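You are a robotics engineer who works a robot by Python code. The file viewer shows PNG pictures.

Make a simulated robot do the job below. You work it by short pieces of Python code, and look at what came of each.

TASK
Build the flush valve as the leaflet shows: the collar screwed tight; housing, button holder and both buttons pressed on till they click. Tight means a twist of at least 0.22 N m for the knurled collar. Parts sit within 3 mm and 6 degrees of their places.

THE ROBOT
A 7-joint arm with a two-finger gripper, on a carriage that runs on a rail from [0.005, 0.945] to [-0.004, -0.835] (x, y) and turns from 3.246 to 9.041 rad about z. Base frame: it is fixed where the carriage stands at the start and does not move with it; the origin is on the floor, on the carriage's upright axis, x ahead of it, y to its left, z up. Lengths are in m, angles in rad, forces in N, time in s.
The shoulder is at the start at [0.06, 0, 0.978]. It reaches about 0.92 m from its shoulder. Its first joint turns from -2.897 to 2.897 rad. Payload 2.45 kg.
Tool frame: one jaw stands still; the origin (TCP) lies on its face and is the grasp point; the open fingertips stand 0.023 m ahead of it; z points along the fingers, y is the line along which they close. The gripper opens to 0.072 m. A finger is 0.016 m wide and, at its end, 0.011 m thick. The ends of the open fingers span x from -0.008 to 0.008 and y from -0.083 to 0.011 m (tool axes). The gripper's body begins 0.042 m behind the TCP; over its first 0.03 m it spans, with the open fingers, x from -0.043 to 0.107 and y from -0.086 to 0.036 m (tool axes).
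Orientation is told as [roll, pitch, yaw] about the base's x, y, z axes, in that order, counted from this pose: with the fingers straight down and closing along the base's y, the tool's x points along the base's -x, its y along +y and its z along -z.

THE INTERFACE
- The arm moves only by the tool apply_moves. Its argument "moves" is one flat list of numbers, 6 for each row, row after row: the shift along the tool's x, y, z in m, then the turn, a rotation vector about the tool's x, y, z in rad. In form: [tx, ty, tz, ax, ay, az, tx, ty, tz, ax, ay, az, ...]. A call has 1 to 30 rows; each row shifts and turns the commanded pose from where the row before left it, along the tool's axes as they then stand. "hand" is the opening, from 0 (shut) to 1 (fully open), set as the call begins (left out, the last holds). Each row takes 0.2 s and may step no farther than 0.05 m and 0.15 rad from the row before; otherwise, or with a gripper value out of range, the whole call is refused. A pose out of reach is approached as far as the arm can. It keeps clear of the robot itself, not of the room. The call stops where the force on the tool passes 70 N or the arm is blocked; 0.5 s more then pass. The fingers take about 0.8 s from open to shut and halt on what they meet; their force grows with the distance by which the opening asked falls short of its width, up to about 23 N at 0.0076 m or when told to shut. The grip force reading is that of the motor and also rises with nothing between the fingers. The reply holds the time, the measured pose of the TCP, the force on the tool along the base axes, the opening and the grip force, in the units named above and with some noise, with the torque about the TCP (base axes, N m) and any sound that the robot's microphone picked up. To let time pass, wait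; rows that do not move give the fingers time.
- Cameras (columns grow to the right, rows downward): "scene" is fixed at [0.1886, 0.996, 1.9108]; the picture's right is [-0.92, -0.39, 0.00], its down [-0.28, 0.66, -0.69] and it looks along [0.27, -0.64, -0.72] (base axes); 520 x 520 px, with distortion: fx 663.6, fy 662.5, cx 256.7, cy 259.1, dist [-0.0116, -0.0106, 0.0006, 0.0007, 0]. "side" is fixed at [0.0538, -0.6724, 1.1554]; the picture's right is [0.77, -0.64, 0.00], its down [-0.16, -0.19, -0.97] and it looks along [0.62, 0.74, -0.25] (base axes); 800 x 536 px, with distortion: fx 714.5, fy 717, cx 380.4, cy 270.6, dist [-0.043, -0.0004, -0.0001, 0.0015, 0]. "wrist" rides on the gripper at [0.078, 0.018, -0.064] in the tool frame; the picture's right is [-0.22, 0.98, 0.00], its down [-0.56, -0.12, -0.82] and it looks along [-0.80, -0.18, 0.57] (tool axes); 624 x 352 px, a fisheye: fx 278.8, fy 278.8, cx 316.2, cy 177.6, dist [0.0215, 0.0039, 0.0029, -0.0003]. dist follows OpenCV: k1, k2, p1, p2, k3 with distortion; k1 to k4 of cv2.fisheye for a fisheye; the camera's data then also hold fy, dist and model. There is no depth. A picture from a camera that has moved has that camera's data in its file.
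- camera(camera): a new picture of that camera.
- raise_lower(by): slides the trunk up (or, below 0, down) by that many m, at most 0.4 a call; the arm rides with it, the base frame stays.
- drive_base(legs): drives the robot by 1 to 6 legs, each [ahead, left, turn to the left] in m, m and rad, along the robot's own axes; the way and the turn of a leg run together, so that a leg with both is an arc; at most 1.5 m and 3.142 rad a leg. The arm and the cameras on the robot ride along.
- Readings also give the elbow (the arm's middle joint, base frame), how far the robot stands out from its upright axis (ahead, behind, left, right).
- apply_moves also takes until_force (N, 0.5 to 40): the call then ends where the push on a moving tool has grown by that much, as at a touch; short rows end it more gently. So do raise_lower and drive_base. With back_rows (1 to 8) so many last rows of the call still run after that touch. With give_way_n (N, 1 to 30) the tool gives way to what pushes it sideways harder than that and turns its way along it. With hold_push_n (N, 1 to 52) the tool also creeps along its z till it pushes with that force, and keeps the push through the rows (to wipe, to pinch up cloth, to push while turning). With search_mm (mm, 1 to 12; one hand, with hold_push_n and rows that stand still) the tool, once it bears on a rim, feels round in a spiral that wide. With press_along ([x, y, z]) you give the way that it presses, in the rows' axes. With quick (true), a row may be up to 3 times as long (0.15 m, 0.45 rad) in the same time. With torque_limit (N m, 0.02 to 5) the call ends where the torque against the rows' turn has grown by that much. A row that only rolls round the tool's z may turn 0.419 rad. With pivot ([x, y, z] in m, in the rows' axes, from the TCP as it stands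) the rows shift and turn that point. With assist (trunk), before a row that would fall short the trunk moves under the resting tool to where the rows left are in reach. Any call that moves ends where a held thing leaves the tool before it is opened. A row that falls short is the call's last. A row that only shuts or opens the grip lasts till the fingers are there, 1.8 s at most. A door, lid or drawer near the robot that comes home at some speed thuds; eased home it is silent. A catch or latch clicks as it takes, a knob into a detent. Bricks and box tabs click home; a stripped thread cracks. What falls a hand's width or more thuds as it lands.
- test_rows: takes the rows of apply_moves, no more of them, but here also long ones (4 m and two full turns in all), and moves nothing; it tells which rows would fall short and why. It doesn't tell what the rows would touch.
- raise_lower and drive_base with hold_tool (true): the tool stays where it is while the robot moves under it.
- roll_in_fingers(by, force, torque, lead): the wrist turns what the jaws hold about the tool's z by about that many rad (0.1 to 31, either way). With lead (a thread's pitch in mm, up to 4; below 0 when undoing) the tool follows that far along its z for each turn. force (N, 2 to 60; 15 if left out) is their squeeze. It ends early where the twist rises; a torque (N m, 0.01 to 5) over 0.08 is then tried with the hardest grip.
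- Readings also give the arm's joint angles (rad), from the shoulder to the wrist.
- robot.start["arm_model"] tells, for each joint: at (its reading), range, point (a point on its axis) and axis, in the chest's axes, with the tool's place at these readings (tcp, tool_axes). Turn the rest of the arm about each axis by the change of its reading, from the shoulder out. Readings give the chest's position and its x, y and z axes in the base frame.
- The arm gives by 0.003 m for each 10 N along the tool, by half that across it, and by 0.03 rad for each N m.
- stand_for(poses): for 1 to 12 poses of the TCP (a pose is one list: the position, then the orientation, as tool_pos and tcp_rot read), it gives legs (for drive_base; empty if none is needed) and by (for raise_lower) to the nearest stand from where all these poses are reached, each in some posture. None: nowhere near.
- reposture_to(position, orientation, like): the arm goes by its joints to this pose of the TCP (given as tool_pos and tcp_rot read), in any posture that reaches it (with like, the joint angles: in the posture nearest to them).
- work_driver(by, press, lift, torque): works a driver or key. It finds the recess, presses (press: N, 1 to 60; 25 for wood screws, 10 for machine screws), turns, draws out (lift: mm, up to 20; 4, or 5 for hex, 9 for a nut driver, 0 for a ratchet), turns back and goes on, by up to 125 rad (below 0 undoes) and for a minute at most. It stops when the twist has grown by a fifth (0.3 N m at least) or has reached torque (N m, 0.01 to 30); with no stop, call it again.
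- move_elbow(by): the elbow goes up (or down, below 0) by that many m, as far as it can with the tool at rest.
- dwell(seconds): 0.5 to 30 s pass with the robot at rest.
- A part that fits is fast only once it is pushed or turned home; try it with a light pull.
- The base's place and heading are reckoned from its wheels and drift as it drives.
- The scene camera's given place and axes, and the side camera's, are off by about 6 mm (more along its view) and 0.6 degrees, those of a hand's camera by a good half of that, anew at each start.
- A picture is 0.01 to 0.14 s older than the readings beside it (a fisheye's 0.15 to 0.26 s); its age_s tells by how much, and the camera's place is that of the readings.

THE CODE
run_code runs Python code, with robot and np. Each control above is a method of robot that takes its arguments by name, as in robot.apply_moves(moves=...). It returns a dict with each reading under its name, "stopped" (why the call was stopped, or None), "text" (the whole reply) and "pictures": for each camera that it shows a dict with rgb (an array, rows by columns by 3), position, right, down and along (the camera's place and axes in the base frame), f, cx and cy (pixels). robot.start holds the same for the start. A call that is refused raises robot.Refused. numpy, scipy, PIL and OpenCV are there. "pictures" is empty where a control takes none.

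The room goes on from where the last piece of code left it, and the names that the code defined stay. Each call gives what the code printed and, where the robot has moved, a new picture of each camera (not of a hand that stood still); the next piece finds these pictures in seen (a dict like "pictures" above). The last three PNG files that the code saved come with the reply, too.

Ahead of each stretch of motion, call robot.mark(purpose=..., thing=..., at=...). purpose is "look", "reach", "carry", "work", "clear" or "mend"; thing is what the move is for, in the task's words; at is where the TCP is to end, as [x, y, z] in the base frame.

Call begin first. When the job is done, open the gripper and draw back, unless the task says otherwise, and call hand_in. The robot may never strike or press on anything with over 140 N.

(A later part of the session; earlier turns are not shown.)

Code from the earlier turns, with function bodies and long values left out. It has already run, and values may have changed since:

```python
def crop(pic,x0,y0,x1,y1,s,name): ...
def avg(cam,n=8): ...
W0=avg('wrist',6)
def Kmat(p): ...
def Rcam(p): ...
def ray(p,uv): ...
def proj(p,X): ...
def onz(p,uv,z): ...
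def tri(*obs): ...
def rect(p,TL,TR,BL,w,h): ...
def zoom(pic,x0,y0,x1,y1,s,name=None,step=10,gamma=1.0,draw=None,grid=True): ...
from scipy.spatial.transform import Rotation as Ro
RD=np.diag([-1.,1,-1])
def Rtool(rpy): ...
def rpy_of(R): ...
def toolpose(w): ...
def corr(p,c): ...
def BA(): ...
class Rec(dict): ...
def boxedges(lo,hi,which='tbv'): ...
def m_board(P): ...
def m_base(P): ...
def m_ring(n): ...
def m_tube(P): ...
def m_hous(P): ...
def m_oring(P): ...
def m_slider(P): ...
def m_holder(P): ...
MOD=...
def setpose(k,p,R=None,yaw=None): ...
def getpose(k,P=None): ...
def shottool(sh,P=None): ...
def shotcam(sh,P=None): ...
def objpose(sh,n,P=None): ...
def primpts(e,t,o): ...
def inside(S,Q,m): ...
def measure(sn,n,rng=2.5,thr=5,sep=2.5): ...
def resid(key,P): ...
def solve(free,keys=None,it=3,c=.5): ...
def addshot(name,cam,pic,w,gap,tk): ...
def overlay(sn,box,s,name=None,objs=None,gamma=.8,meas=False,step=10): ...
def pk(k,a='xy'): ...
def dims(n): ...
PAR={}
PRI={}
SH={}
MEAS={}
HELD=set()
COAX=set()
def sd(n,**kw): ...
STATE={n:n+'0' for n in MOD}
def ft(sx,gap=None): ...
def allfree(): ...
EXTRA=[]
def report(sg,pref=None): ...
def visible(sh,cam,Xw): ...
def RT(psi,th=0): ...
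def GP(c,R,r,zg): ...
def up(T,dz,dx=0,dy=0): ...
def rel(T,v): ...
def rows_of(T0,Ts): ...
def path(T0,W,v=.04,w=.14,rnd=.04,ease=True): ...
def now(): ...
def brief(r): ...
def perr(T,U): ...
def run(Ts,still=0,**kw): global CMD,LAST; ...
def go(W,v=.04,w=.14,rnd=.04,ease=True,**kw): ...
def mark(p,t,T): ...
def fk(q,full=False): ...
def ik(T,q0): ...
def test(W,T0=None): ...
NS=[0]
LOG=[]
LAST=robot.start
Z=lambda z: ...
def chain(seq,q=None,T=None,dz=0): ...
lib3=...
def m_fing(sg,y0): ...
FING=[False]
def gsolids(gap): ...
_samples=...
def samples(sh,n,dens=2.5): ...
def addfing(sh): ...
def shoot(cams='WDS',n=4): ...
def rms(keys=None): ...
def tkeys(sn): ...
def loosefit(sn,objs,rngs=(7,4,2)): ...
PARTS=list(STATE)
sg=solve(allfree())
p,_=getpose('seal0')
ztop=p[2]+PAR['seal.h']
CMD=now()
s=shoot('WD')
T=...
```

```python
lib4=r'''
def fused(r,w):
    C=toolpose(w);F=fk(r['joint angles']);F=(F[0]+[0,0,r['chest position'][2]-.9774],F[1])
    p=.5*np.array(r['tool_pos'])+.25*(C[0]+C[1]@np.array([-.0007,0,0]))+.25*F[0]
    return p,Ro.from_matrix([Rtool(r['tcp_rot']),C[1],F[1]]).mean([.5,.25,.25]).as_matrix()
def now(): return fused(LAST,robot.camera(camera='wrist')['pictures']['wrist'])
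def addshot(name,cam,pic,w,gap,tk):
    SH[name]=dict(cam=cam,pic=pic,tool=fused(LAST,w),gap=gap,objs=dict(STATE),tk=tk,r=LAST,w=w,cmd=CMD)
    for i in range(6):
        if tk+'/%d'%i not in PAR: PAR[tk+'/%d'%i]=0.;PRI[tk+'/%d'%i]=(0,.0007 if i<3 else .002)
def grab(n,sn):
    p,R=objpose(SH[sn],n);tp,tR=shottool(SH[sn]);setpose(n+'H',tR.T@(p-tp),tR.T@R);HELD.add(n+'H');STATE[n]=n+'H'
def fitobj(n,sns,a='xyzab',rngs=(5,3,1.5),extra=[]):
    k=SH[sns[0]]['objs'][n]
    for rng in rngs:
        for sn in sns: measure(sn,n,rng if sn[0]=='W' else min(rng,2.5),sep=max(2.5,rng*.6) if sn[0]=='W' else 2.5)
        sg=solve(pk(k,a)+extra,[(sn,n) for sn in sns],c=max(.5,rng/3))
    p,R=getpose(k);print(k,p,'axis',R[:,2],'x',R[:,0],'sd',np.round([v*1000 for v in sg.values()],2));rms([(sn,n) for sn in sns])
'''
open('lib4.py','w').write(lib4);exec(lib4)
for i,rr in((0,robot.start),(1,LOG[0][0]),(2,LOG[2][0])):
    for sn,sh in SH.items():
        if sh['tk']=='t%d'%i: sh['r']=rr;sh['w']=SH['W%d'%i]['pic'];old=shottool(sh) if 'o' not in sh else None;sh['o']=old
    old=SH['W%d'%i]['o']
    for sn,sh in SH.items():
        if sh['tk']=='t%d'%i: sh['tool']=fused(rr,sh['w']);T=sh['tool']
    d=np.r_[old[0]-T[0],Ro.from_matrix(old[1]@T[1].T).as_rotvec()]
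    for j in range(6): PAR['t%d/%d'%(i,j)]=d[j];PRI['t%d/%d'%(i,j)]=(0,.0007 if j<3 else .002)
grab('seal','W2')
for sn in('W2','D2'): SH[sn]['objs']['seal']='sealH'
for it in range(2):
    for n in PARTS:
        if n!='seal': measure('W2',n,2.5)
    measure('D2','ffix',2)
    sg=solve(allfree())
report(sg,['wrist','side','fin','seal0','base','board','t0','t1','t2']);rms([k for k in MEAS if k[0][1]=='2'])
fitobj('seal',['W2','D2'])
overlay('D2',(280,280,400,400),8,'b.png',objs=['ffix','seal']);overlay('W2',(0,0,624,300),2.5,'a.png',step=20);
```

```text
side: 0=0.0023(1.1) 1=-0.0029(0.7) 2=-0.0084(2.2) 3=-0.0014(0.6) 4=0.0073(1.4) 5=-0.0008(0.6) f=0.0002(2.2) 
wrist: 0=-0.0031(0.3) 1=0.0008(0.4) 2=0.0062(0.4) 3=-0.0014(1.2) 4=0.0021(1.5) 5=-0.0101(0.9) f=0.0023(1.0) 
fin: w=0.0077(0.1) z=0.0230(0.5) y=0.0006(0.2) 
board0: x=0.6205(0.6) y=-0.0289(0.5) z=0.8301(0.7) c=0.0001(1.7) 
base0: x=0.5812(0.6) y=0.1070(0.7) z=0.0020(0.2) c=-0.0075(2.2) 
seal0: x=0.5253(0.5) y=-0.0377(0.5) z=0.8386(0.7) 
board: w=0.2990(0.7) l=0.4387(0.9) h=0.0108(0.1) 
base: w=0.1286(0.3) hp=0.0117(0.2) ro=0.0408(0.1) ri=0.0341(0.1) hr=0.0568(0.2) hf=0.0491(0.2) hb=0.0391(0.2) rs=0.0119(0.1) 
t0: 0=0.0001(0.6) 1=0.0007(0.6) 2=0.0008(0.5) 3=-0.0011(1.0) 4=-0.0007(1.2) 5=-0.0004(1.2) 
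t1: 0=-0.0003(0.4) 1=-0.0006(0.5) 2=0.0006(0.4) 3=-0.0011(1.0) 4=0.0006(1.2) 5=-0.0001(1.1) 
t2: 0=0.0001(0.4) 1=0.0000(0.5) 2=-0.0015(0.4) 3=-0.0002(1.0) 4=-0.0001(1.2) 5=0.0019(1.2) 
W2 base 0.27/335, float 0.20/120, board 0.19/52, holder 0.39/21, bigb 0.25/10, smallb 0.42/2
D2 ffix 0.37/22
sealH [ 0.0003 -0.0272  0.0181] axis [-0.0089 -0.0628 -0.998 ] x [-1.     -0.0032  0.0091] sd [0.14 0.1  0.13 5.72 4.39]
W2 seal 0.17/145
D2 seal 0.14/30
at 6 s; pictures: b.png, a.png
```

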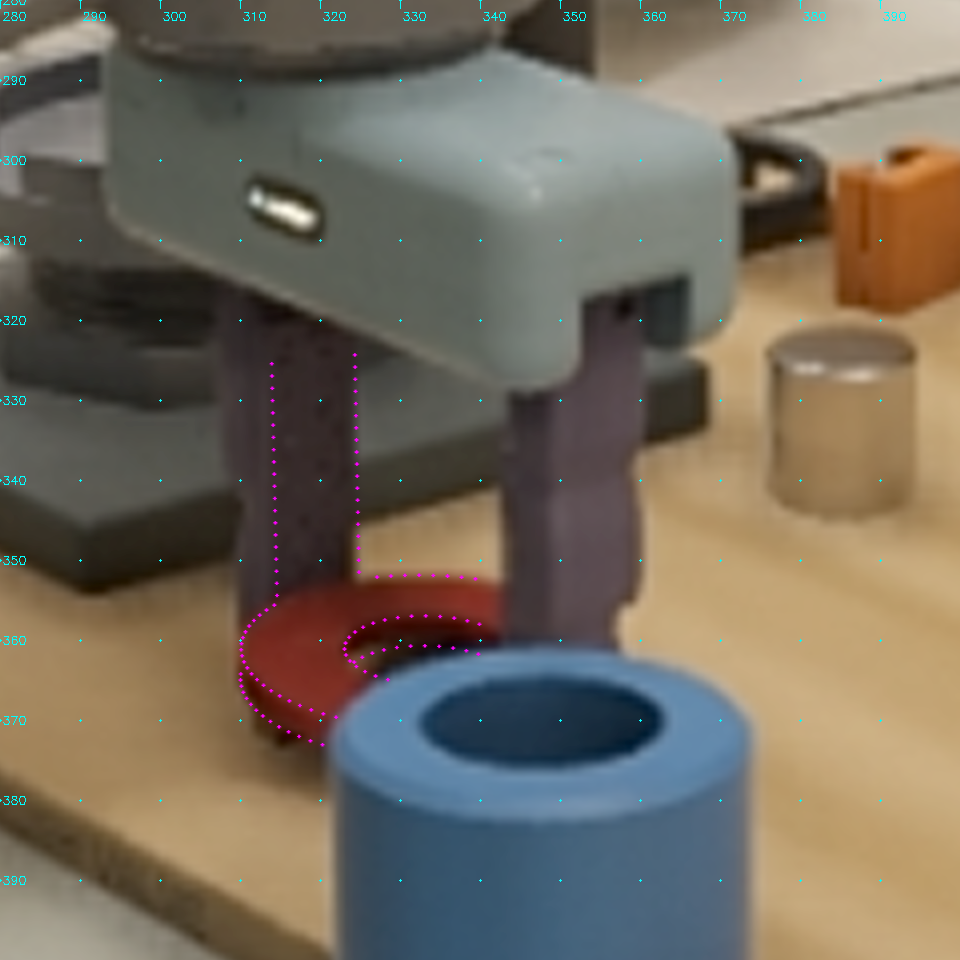

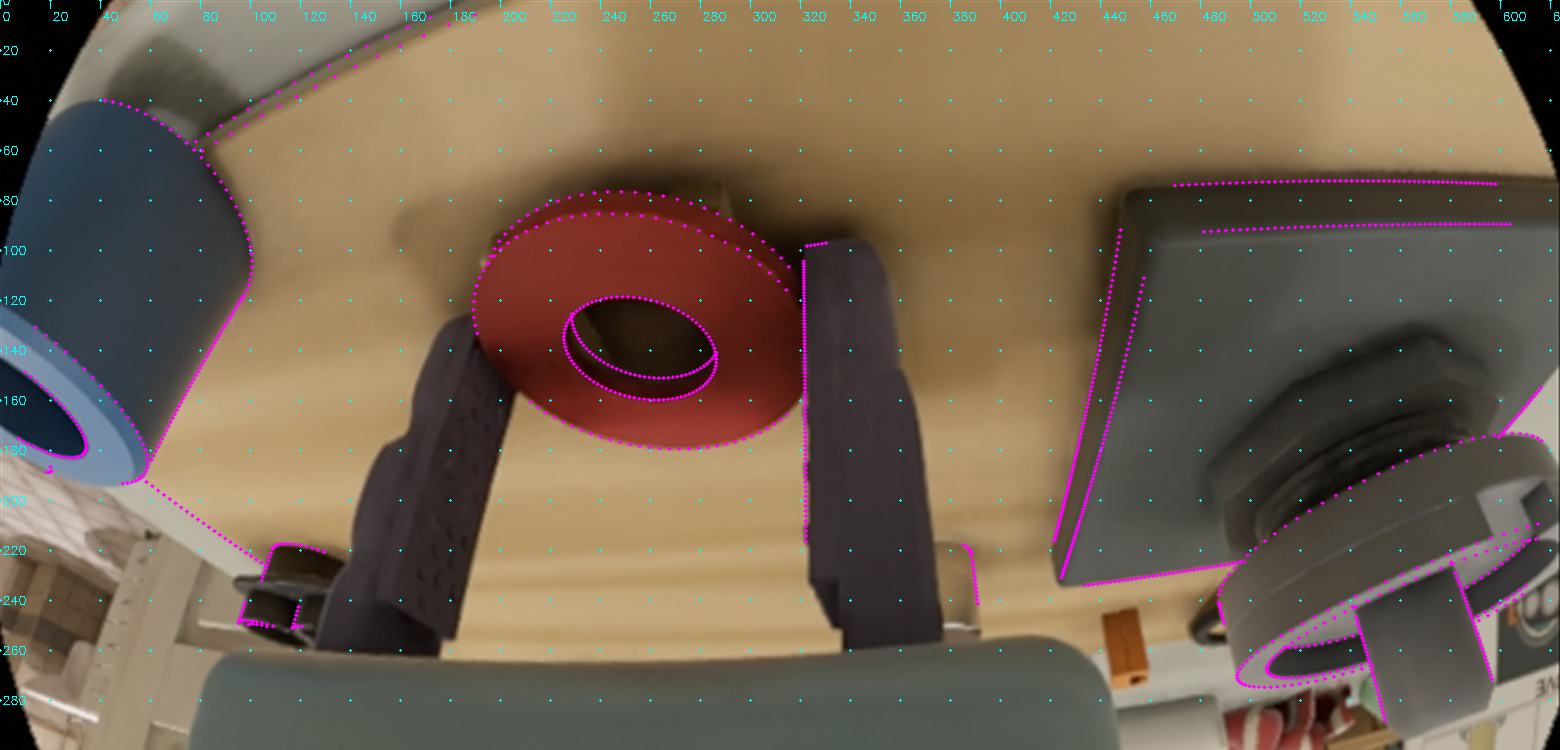

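```python
lib5=r'''
def axisA(z=0): p=getpose('base0')[0];return np.array([p[0],p[1],z])
def zbase(k): return getpose('base0')[0][2]+PAR['base.'+k]
def place(n,pos,Rn,yaw=None,frac=1):
    p,R=getpose(n+'H');a=Rn@R[:,2];v=np.cross(a,[0,0,1]);Rn=Ro.from_rotvec(frac*v/max(np.linalg.norm(v),1e-9)*np.arccos(min(1,a[2]))).as_matrix()@Rn
    if yaw is not None:
        x=Rn@R[:,0];Rn=Ro.from_euler('z',yaw-np.arctan2(x[1],x[0])).as_matrix()@Rn
    return np.array(pos)-Rn@p,Rn
def static(): return [n for n in PARTS if STATE[n] not in HELD]
def locate(s,held=None,a='xyzab',full=False,rngs=(7,4,2)):
    global CMD
    loosefit(s[0],static(),rngs)
    for sn in s[1:]:
        if sn[0]=='D':
            for n in('ffix','fmov'):
                if n in SH[sn]['objs']: measure(sn,n,2)
    keys=[k for k in MEAS if k[0] in s]
    solve(tkeys(s[0]),keys)
    if held: 
        fitobj(held,s,a)
        for k in pk(STATE[held],a):
            if k not in EXTRA: EXTRA.append(k)
    if full: sg=solve(allfree(),it=2)
    else: sg=solve(tkeys(s[0])+(pk(STATE[held],a) if held else []),[k for k in MEAS if k[0] in s])
    report(sg,[SH[s[0]]['tk']+'/']+(['wrist','base0','board0'] if full else []));rms([k for k in MEAS if k[0] in s])
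    T=shottool(SH[s[0]]);print('vision-cmd',*perr(CMD,T));CMD=T
    if held: p,R=objpose(SH[s[0]],held);print('held vs axis',np.round((p-axisA())*1000,2),R[:,2],'yaw',np.degrees(np.arctan2(R[1,0],R[0,0])))
    return sg
'''
open('lib5.py','w').write(lib5);exec(lib5)
CMD=shottool(SH['W2'])
T=place('seal',axisA(zbase('hs')+.007),RT(135))
mark('carry','red seal',T)
r=go([up(CMD,.105),up(T,.025),T],rnd=.05)
s=shoot();locate(s,'seal',full=True)
overlay(s[0],(0,0,624,352),2.5,'a.png',step=20);overlay(s[1],(240,220,380,340),8,'b.png');
```

```text
| time_s: 8.2 ; tool_pos: [0.6002, 0.1243, 0.9372] ; tcp_rot: [-0.058, -0.009, -0.788] ; wrist_force: [0.0, -0.3, 0.3] ; moment: [0.0, -0.01, -0.03] ; finger_gap: 0.0532 ; grasp_force: 13.9 ; joint angles: [-0.115, 0.661, 0.194, 1.539, -0.506, 1.18, 0.838] ; joints allow a turn about the tool's z of: [4.189, -4.189]
  err mm/mrad [-1.02 -2.65  1.72] [ 3.7 -3.1 -2.7] stopped: None
['W3', 'D3', 'S3']
loose [ 0.88  0.54 -0.38 -1.66  0.01  0.62]
sealH [ 0.0004 -0.0277  0.0199] axis [-0.0334 -0.0689 -0.9971] x [-0.9994 -0.0024  0.0337] sd [0.17 0.13 0.19 7.32 6.42]
W3 seal 0.76/82
D3 seal 0.52/38
S3 seal 0.42/6

wrist: 0=-0.0032(0.2) 1=0.0007(0.4) 2=0.0064(0.4) 3=-0.0017(1.0) 4=0.0021(1.3) 5=-0.0106(0.8) f=0.0005(0.7) 
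board0: x=0.6198(0.5) y=-0.0289(0.4) z=0.8305(0.6) c=0.0013(1.5) 
base0: x=0.5806(0.5) y=0.1068(0.5) z=0.0019(0.2) c=-0.0041(1.8) 
t3: 0=0.0004(0.4) 1=0.0002(0.5) 2=-0.0005(0.4) 3=-0.0019(1.1) 4=-0.0003(1.0) 5=0.0003(1.0) 
W3 board 0.18/103, base 0.14/194, tube 0.28/4, hous 0.41/21, oring 0.36/126, green 0.21/19, orange 0.13/34, holder 0.33/13, ring 0.27/47, float 0.30/92, collar 0.17/37, bigb 0.32/15, seal 0.63/82
D3 ffix 0.23/7, seal 0.47/38
S3 seal 0.26/6
vision-cmd [-0.57 -2.47  1.23] [ 1.8 -3.4 -2.4]
held vs axis [ -0.58  -1.96 919.49] [ 0.0092 -0.036   0.9993] yaw -45.37760940519296
at 8 s; pictures: scene, wrist, side, a.png, b.png
```

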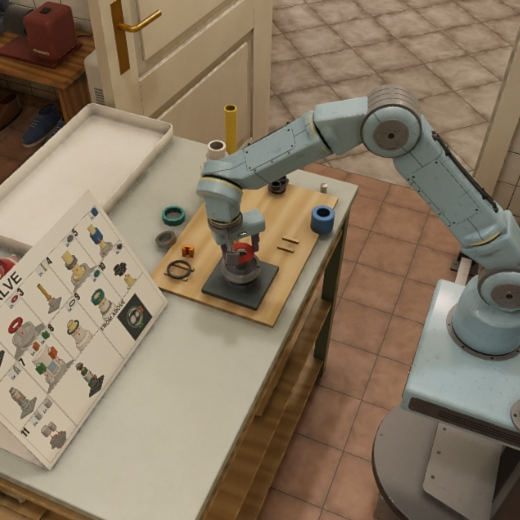

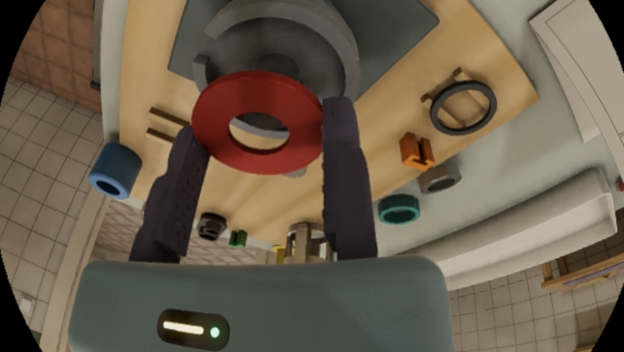

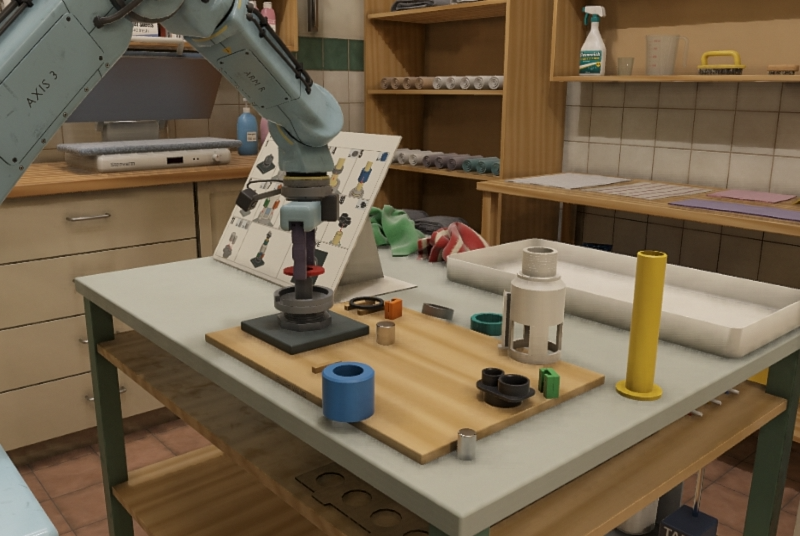

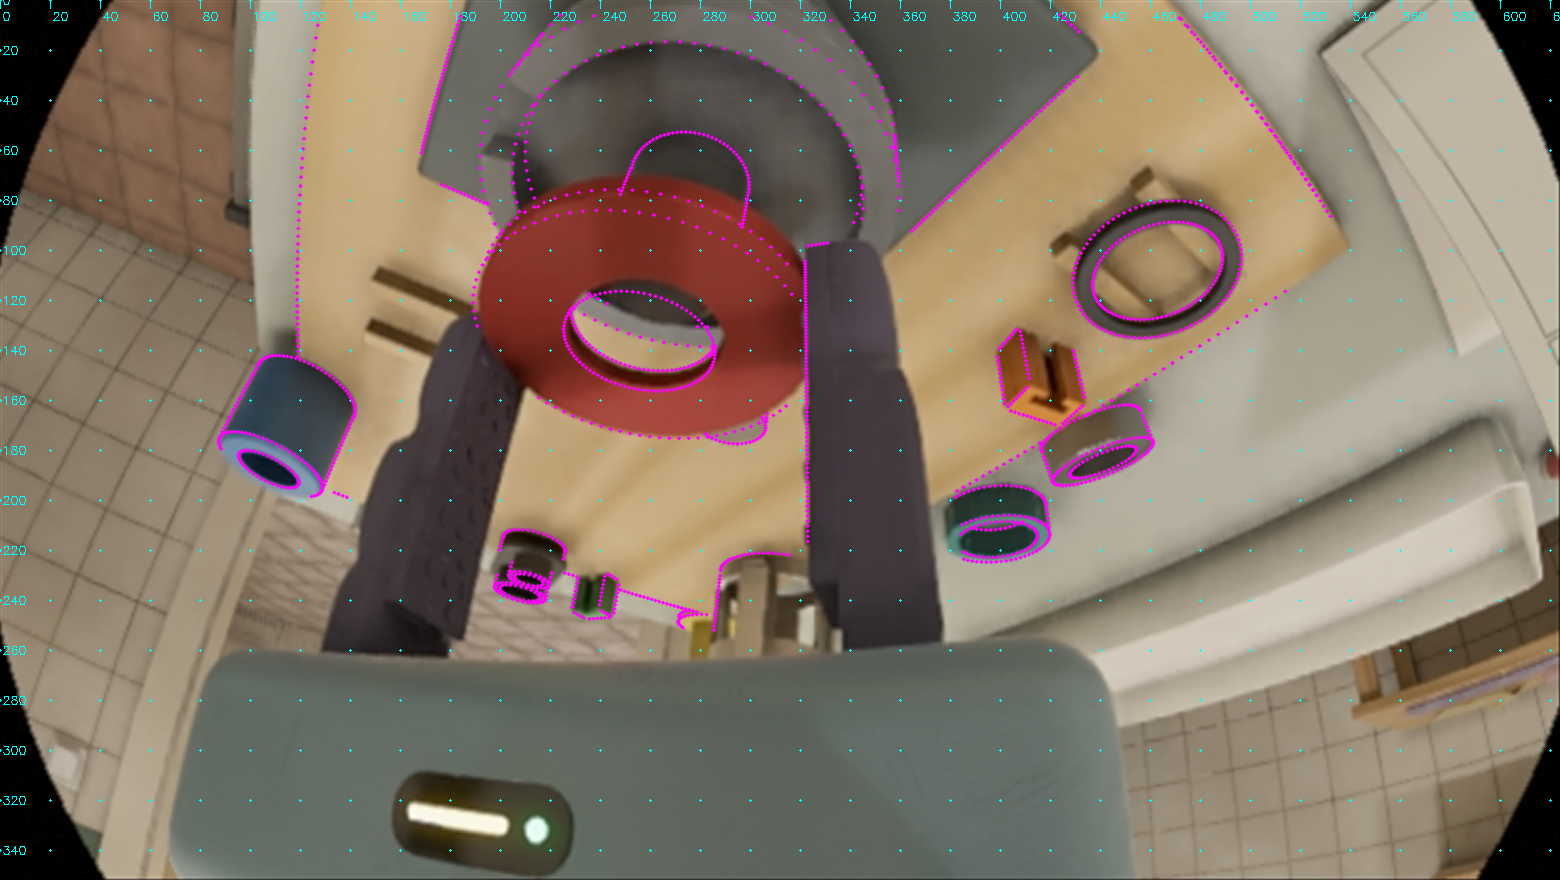

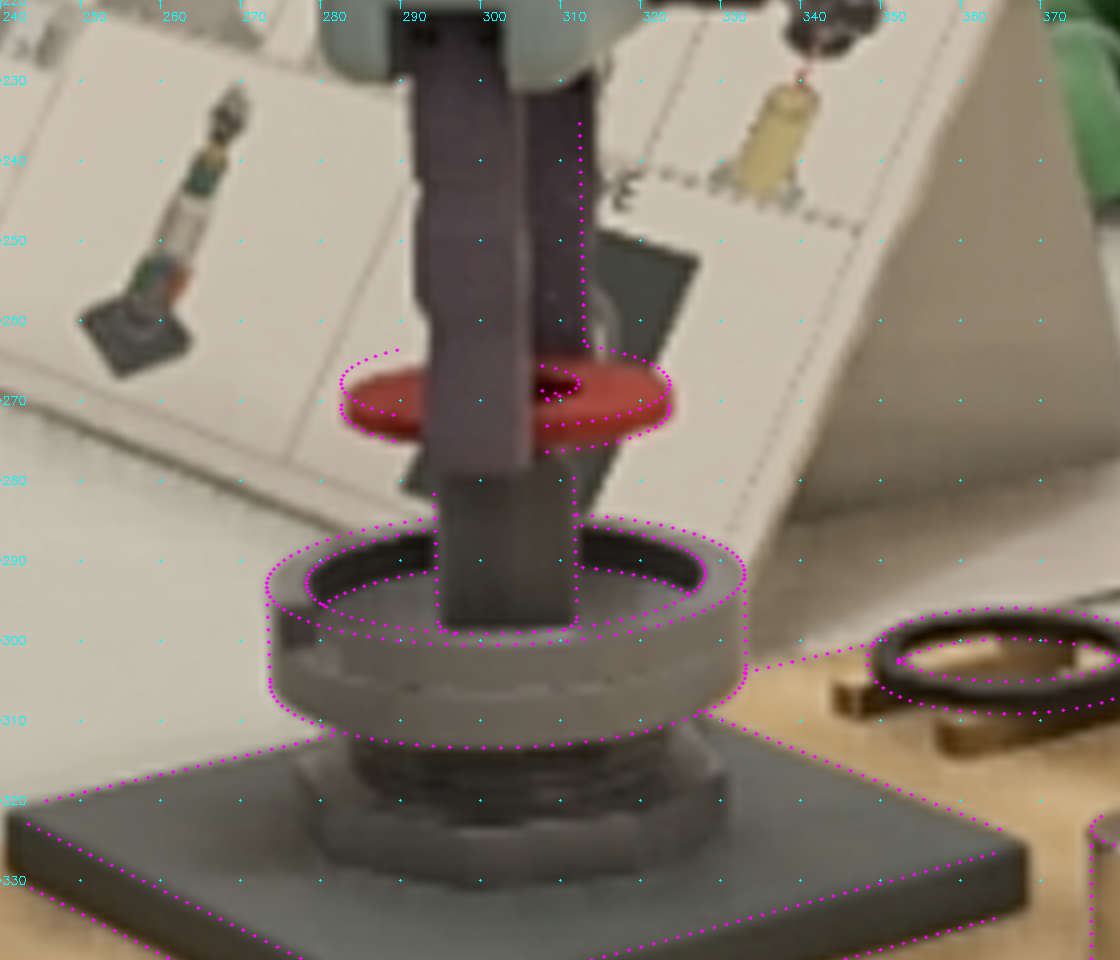

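```python
lib6=r'''
def place(n,pos,Rn,yaw=None,frac=1):
    p,R=getpose(STATE[n]);a=Rn@R[:,2];v=np.cross(a,[0,0,1]);Rn=Ro.from_rotvec(frac*v/max(np.linalg.norm(v),1e-9)*np.arccos(min(1,a[2]))).as_matrix()@Rn
    if yaw is not None:
        x=Rn@R[:,0];Rn=Ro.from_euler('z',yaw-np.arctan2(x[1],x[0])).as_matrix()@Rn
    return np.array(pos)-Rn@p,Rn
def rekey(n,s):
    k=n+'H'+s[0][1:];setpose(k,*getpose(STATE[n]));HELD.add(k);STATE[n]=k
    for sn in s: SH[sn]['objs'][n]=k
def heldinfo(n,sn):
    p,R=objpose(SH[sn],n);print('held vs axis',np.round((p-axisA())*1000,2),R[:,2],'yaw',np.degrees(np.arctan2(R[1,0],R[0,0])))
'''
open('lib6.py','w').write(lib6);exec(lib6)
for k in [k for k in MEAS if k[0] in('W2','D2')]: MEAS.pop(k)
EXTRA.clear()
rekey('seal',s)
setpose(STATE['seal'],(.0003,-.0266,.021),RD)
fitobj('seal',s,rngs=(6,4,2,1.5));EXTRA+=pk(STATE['seal'],'xyzab')
sg=solve(allfree());report(sg,['wrist','side','seal','base','board','t0','t1','t3']);heldinfo('seal',s[0])
overlay(s[0],(150,0,450,200),5,'a.png',step=20);overlay(s[1],(220,150,380,340),6,'b.png');
```

```text
sealH3 [ 0.0009 -0.0267  0.0204] axis [-0.001  -0.0041 -1.    ] x [-1.     0.     0.001] sd [0.13 0.11 0.14 6.1  4.42]
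W3 seal 0.30/145
D3 seal 0.20/39
S3 seal 0.20/5

side: 0=0.0035(1.0) 1=-0.0021(0.7) 2=-0.0080(2.2) 3=-0.0006(0.5) 4=0.0053(1.3) 5=-0.0009(0.6) f=-0.0006(2.1) 
wrist: 0=-0.0029(0.3) 1=0.0007(0.4) 2=0.0061(0.4) 3=-0.0020(1.1) 4=0.0017(1.4) 5=-0.0105(0.9) f=0.0001(0.8) 
board0: x=0.6198(0.5) y=-0.0285(0.5) z=0.8303(0.7) c=0.0022(1.6) 
base0: x=0.5805(0.5) y=0.1073(0.6) z=0.0018(0.2) c=-0.0029(1.9) 
seal0: x=0.5248(0.4) y=-0.0376(0.5) z=0.8386(0.7) 
board: w=0.2988(0.6) l=0.4398(0.8) h=0.0109(0.1) 
base: w=0.1288(0.3) hp=0.0116(0.2) ro=0.0409(0.1) ri=0.0341(0.1) hr=0.0568(0.2) hf=0.0491(0.2) hb=0.0392(0.2) rs=0.0119(0.1) 
seal: ro=0.0278(0.1) ri=0.0125(0.1) h=0.0048(0.1) 
t0: 0=0.0002(0.6) 1=0.0003(0.6) 2=0.0003(0.5) 3=-0.0007(1.0) 4=-0.0002(1.2) 5=-0.0003(1.1) 
t1: 0=-0.0007(0.4) 1=-0.0006(0.4) 2=0.0004(0.4) 3=-0.0009(1.0) 4=0.0010(1.2) 5=0.0004(1.1) 
t3: 0=0.0003(0.5) 1=0.0004(0.5) 2=-0.0009(0.4) 3=-0.0016(1.2) 4=0.0001(1.1) 5=0.0006(1.1) 
sealH3: x=0.0010(0.2) y=-0.0265(0.2) z=0.0205(0.5) a=0.0053(6.0) b=0.0038(5.2) 
held vs axis [ -0.15  -1.62 917.37] [0.0342 0.0421 0.9985] yaw -45.12103735251971
at 8 s; pictures: a.png, b.png
```

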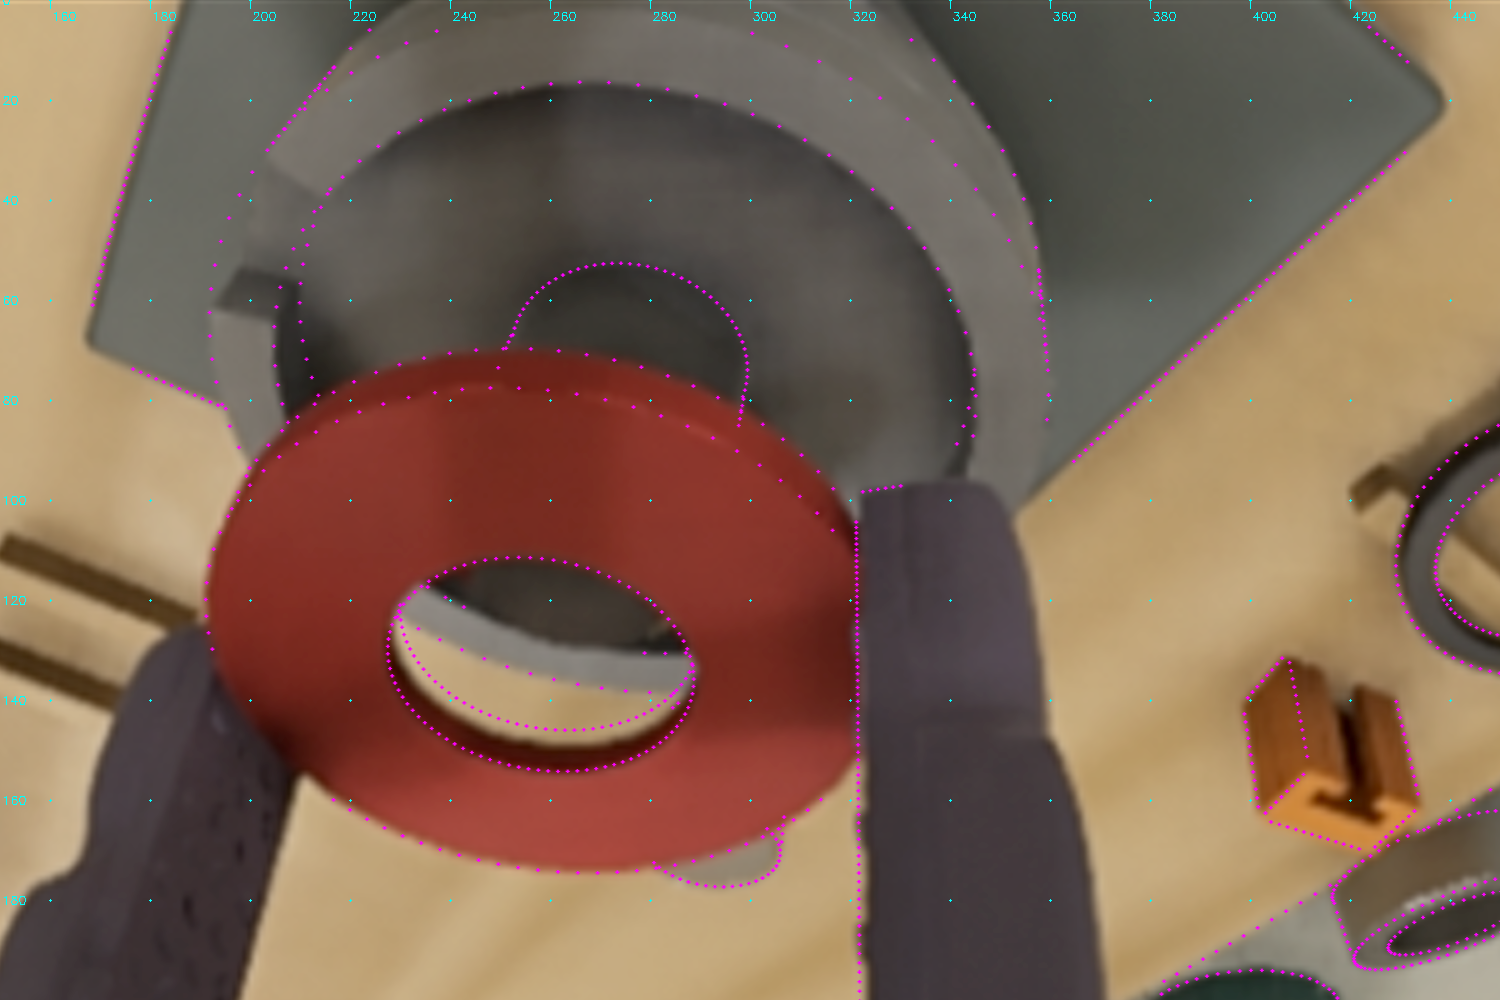

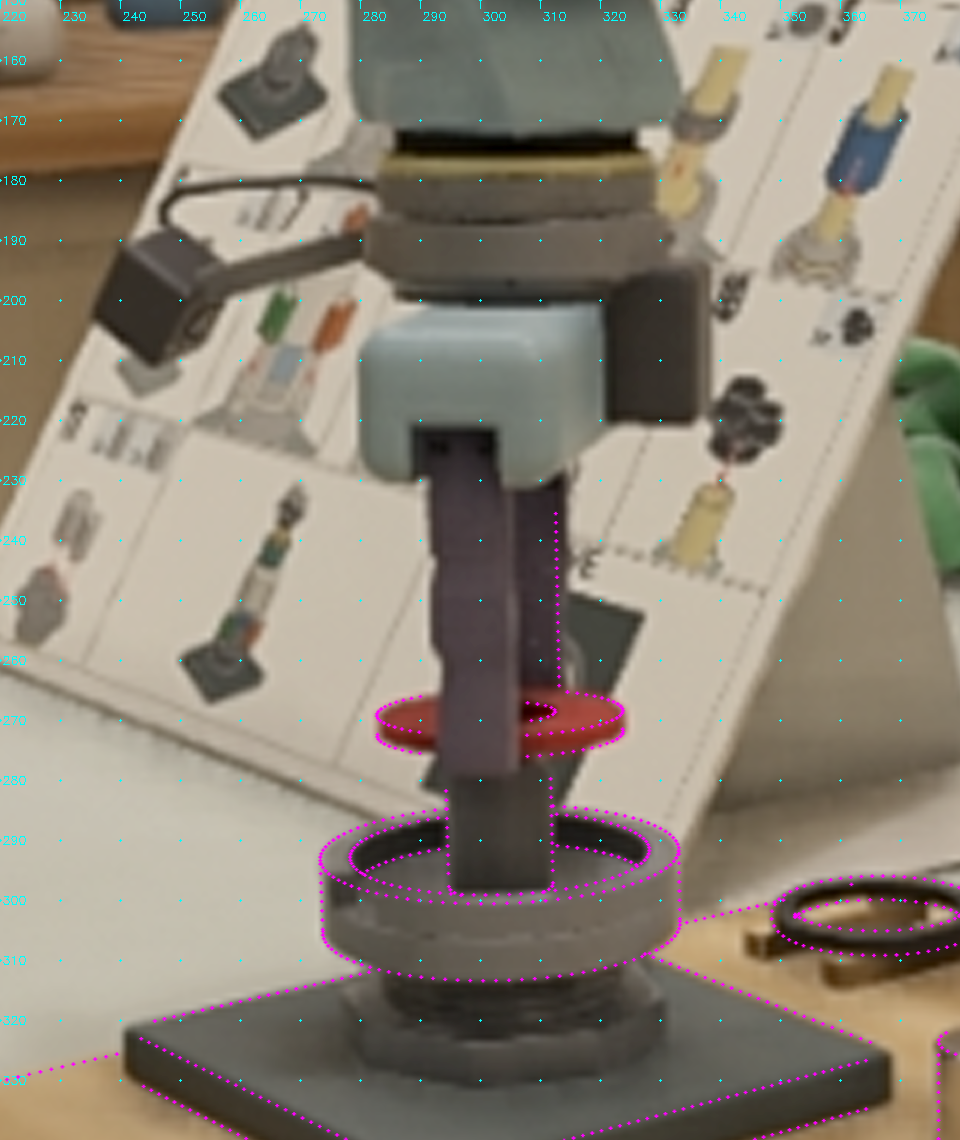

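```python
CMD=shottool(SH[s[0]])
T1=place('seal',axisA(zbase('hs')+.002),RT(135),frac=0)
T2=place('seal',axisA(zbase('hr')+.0025+.0018),RT(135),frac=0)
mark('carry','red seal',T2)
r=run([T1]+path(T1,[T2],v=.005,ease=False),until_force=6)
s=shoot('WD');rekey('seal',s);locate(s,'seal')
overlay(s[0],(150,0,450,200),5,'a.png',step=20);overlay(s[1],(240,240,380,340),8,'b.png');
```

```text
| time_s: 9.7 ; tool_pos: [0.6002, 0.1259, 0.9277] ; tcp_rot: [-0.006, 0.0, -0.789] ; wrist_force: [-0.9, -2.0, -1.0] ; moment: [-0.01, 0.0, 0.06] ; finger_gap: 0.0535 ; grasp_force: 14.4 ; joint angles: [-0.094, 0.658, 0.209, 1.581, -0.456, 1.082, 0.855] ; joints allow a turn about the tool's z of: [4.189, -4.189] ; stopped in row 5: the force on the tool changed by as much as was asked; the commanded pose now lies on the row's line, as far along as the tool got
  err mm/mrad [ 0.09  0.32 14.22] [-4.6  3.7 -3.1] stopped: stopped in row 5: the force on the tool changed by as much as was asked; the commanded pose now lies on the row's line, as far along as the tool got
['W4', 'D4']
loose [-0.06  0.26 -1.48 -0.79 -0.27  0.98]
sealH4 [ 0.0012 -0.0264  0.0203] axis [-0.0068 -0.0059 -1.    ] x [-1.      0.      0.0068] sd [0.13 0.11 0.14 6.3  4.69]
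W4 seal 0.16/122
D4 seal 0.24/37

t4: 0=0.0000(0.1) 1=0.0002(0.1) 2=-0.0014(0.1) 3=-0.0005(0.4) 4=0.0000(0.4) 5=0.0008(0.3) 
W4 board 0.25/126, base 0.20/170, hous 0.21/16, oring 0.28/126, green 0.17/9, orange 0.27/35, holder 0.16/15, ring 0.23/47, float 0.25/92, collar 0.16/33, bigb 0.49/32, seal 0.17/122
D4 ffix 0.67/8, seal 0.24/37
vision-cmd [ 0.    0.24 -1.42] [-0.5  0.   0.8]
held vs axis [ -0.09   0.7  906.37] [ 0.0044 -0.004   1.    ] yaw -45.131165601358724
at 10 s; pictures: scene, wrist, side, a.png, b.png
```

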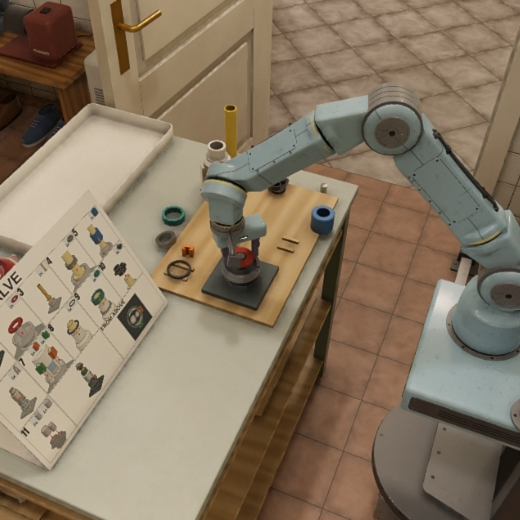

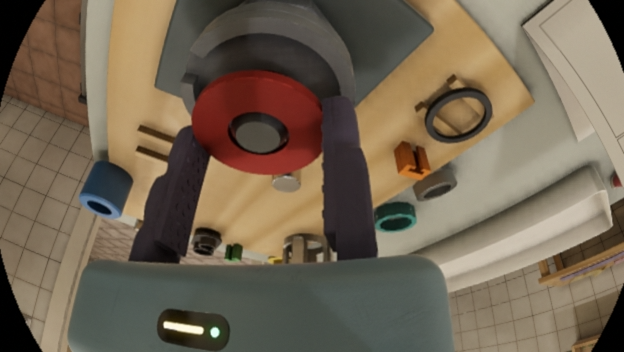

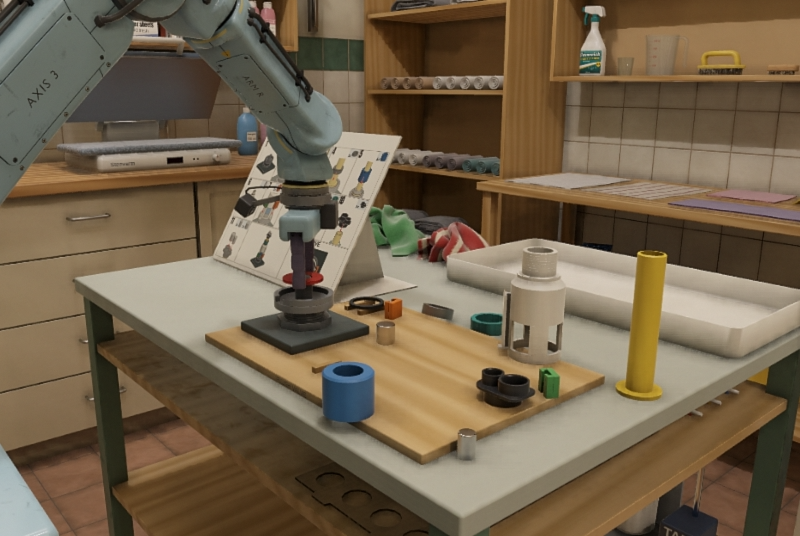

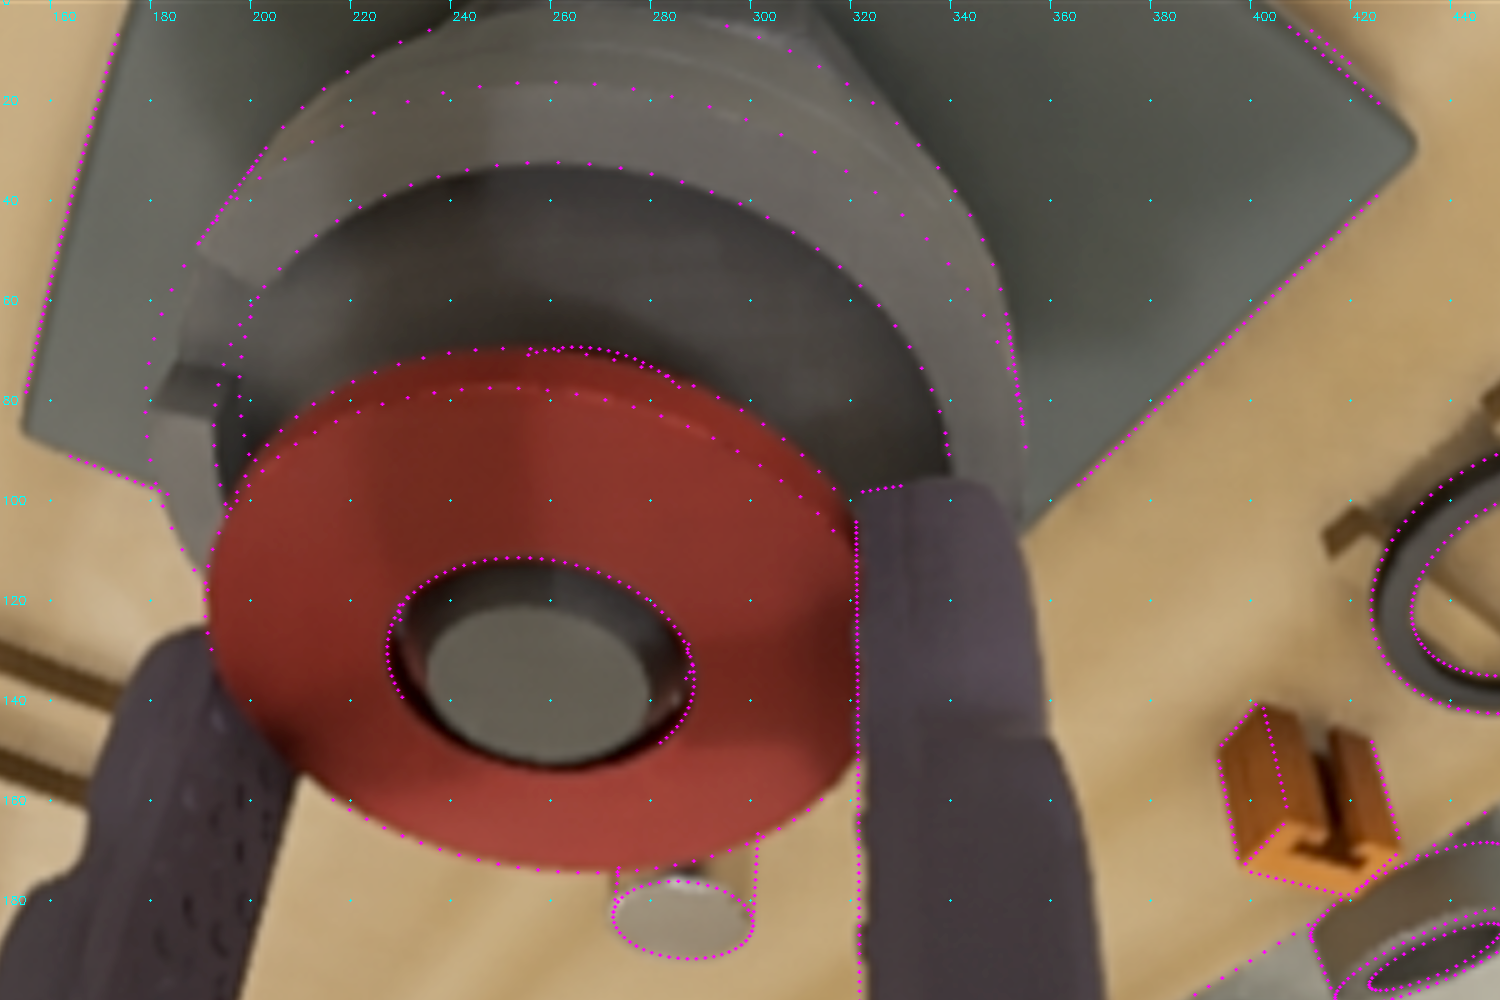

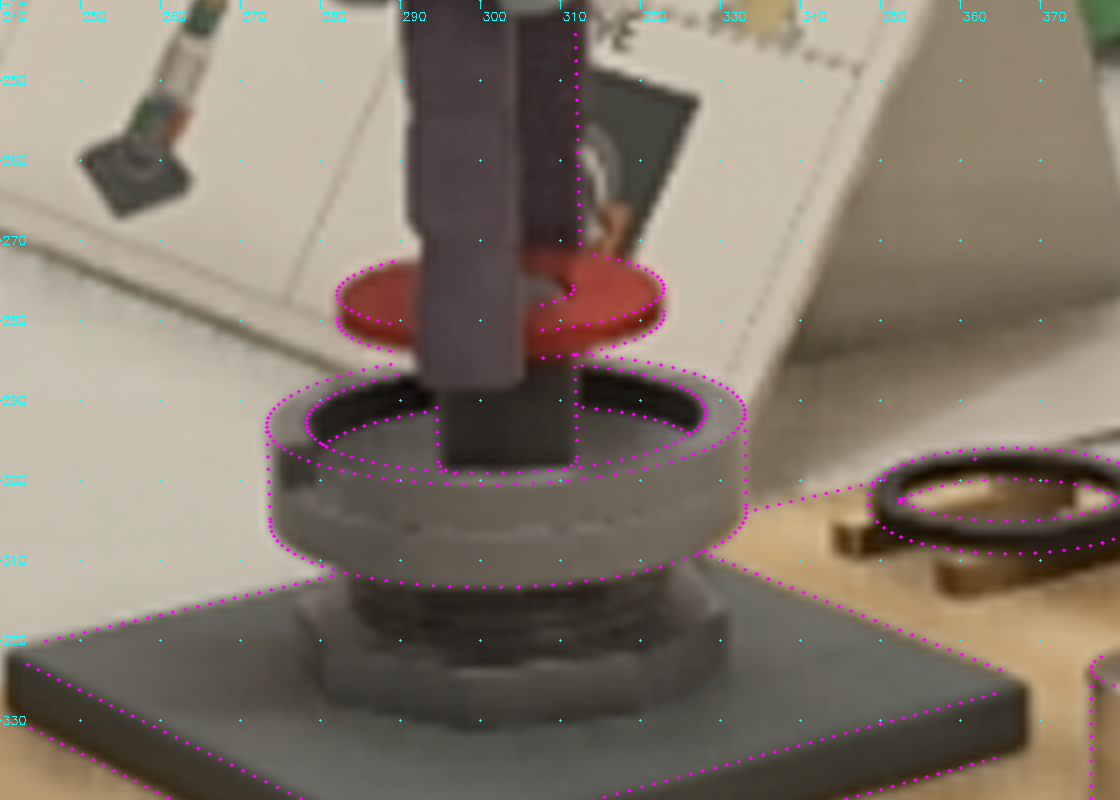

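```python
p,_=objpose(SH[s[0]],'seal')
T1=place('seal',axisA(p[2]-.001),CMD[1],frac=0)
T2=place('seal',axisA(zbase('hr')+.0027+.0015),CMD[1],frac=0)
r=run([T1]+path(T1,[T2],v=.005,ease=False),until_force=7)
if not r['stopped']:
    mark('clear','red seal',rel(CMD,(0,.002,0)))
    r=run([CMD,CMD,rel(CMD,(0,.001,0)),rel(CMD,(0,.0025,0))],hand=.062/.072)
setpose('sealP',(0,0,zbase('hf')-PAR['board0:z']));COAX.add('sealP');STATE['seal']='sealP'
s=shoot('WD')
overlay(s[0],(150,0,450,200),5,'a.png',step=20);overlay(s[1],(240,240,380,340),8,'b.png');
```

```text
| time_s: 10.8 ; tool_pos: [0.6015, 0.125, 0.914] ; tcp_rot: [-0.004, 0.0, -0.789] ; wrist_force: [0.3, 0.1, -0.1] ; moment: [0.02, -0.01, 0.01] ; finger_gap: 0.053 ; grasp_force: 14.0 ; joint angles: [-0.094, 0.675, 0.206, 1.592, -0.449, 1.047, 0.867] ; joints allow a turn about the tool's z of: [4.189, -4.189]
  err mm/mrad [ 0.63 -0.53  1.22] [ 1.6 -0.8 -0.5] stopped: None
| time_s: 12.1 ; tool_pos: [0.6023, 0.1282, 0.9154] ; tcp_rot: [-0.004, 0.0, -0.789] ; wrist_force: [-0.8, 0.0, -0.2] ; moment: [0.02, 0.0, -0.01] ; finger_gap: 0.0624 ; grasp_force: 0.1 ; joint angles: [-0.099, 0.681, 0.206, 1.581, -0.45, 1.054, 0.867] ; joints allow a turn about the tool's z of: [4.189, -4.189]
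  err mm/mrad [0.62 0.82 1.86] [ 1.8 -0.6  0.2] stopped: None
['W5', 'D5']
at 12 s; pictures: scene, wrist, side, a.png, b.png
```

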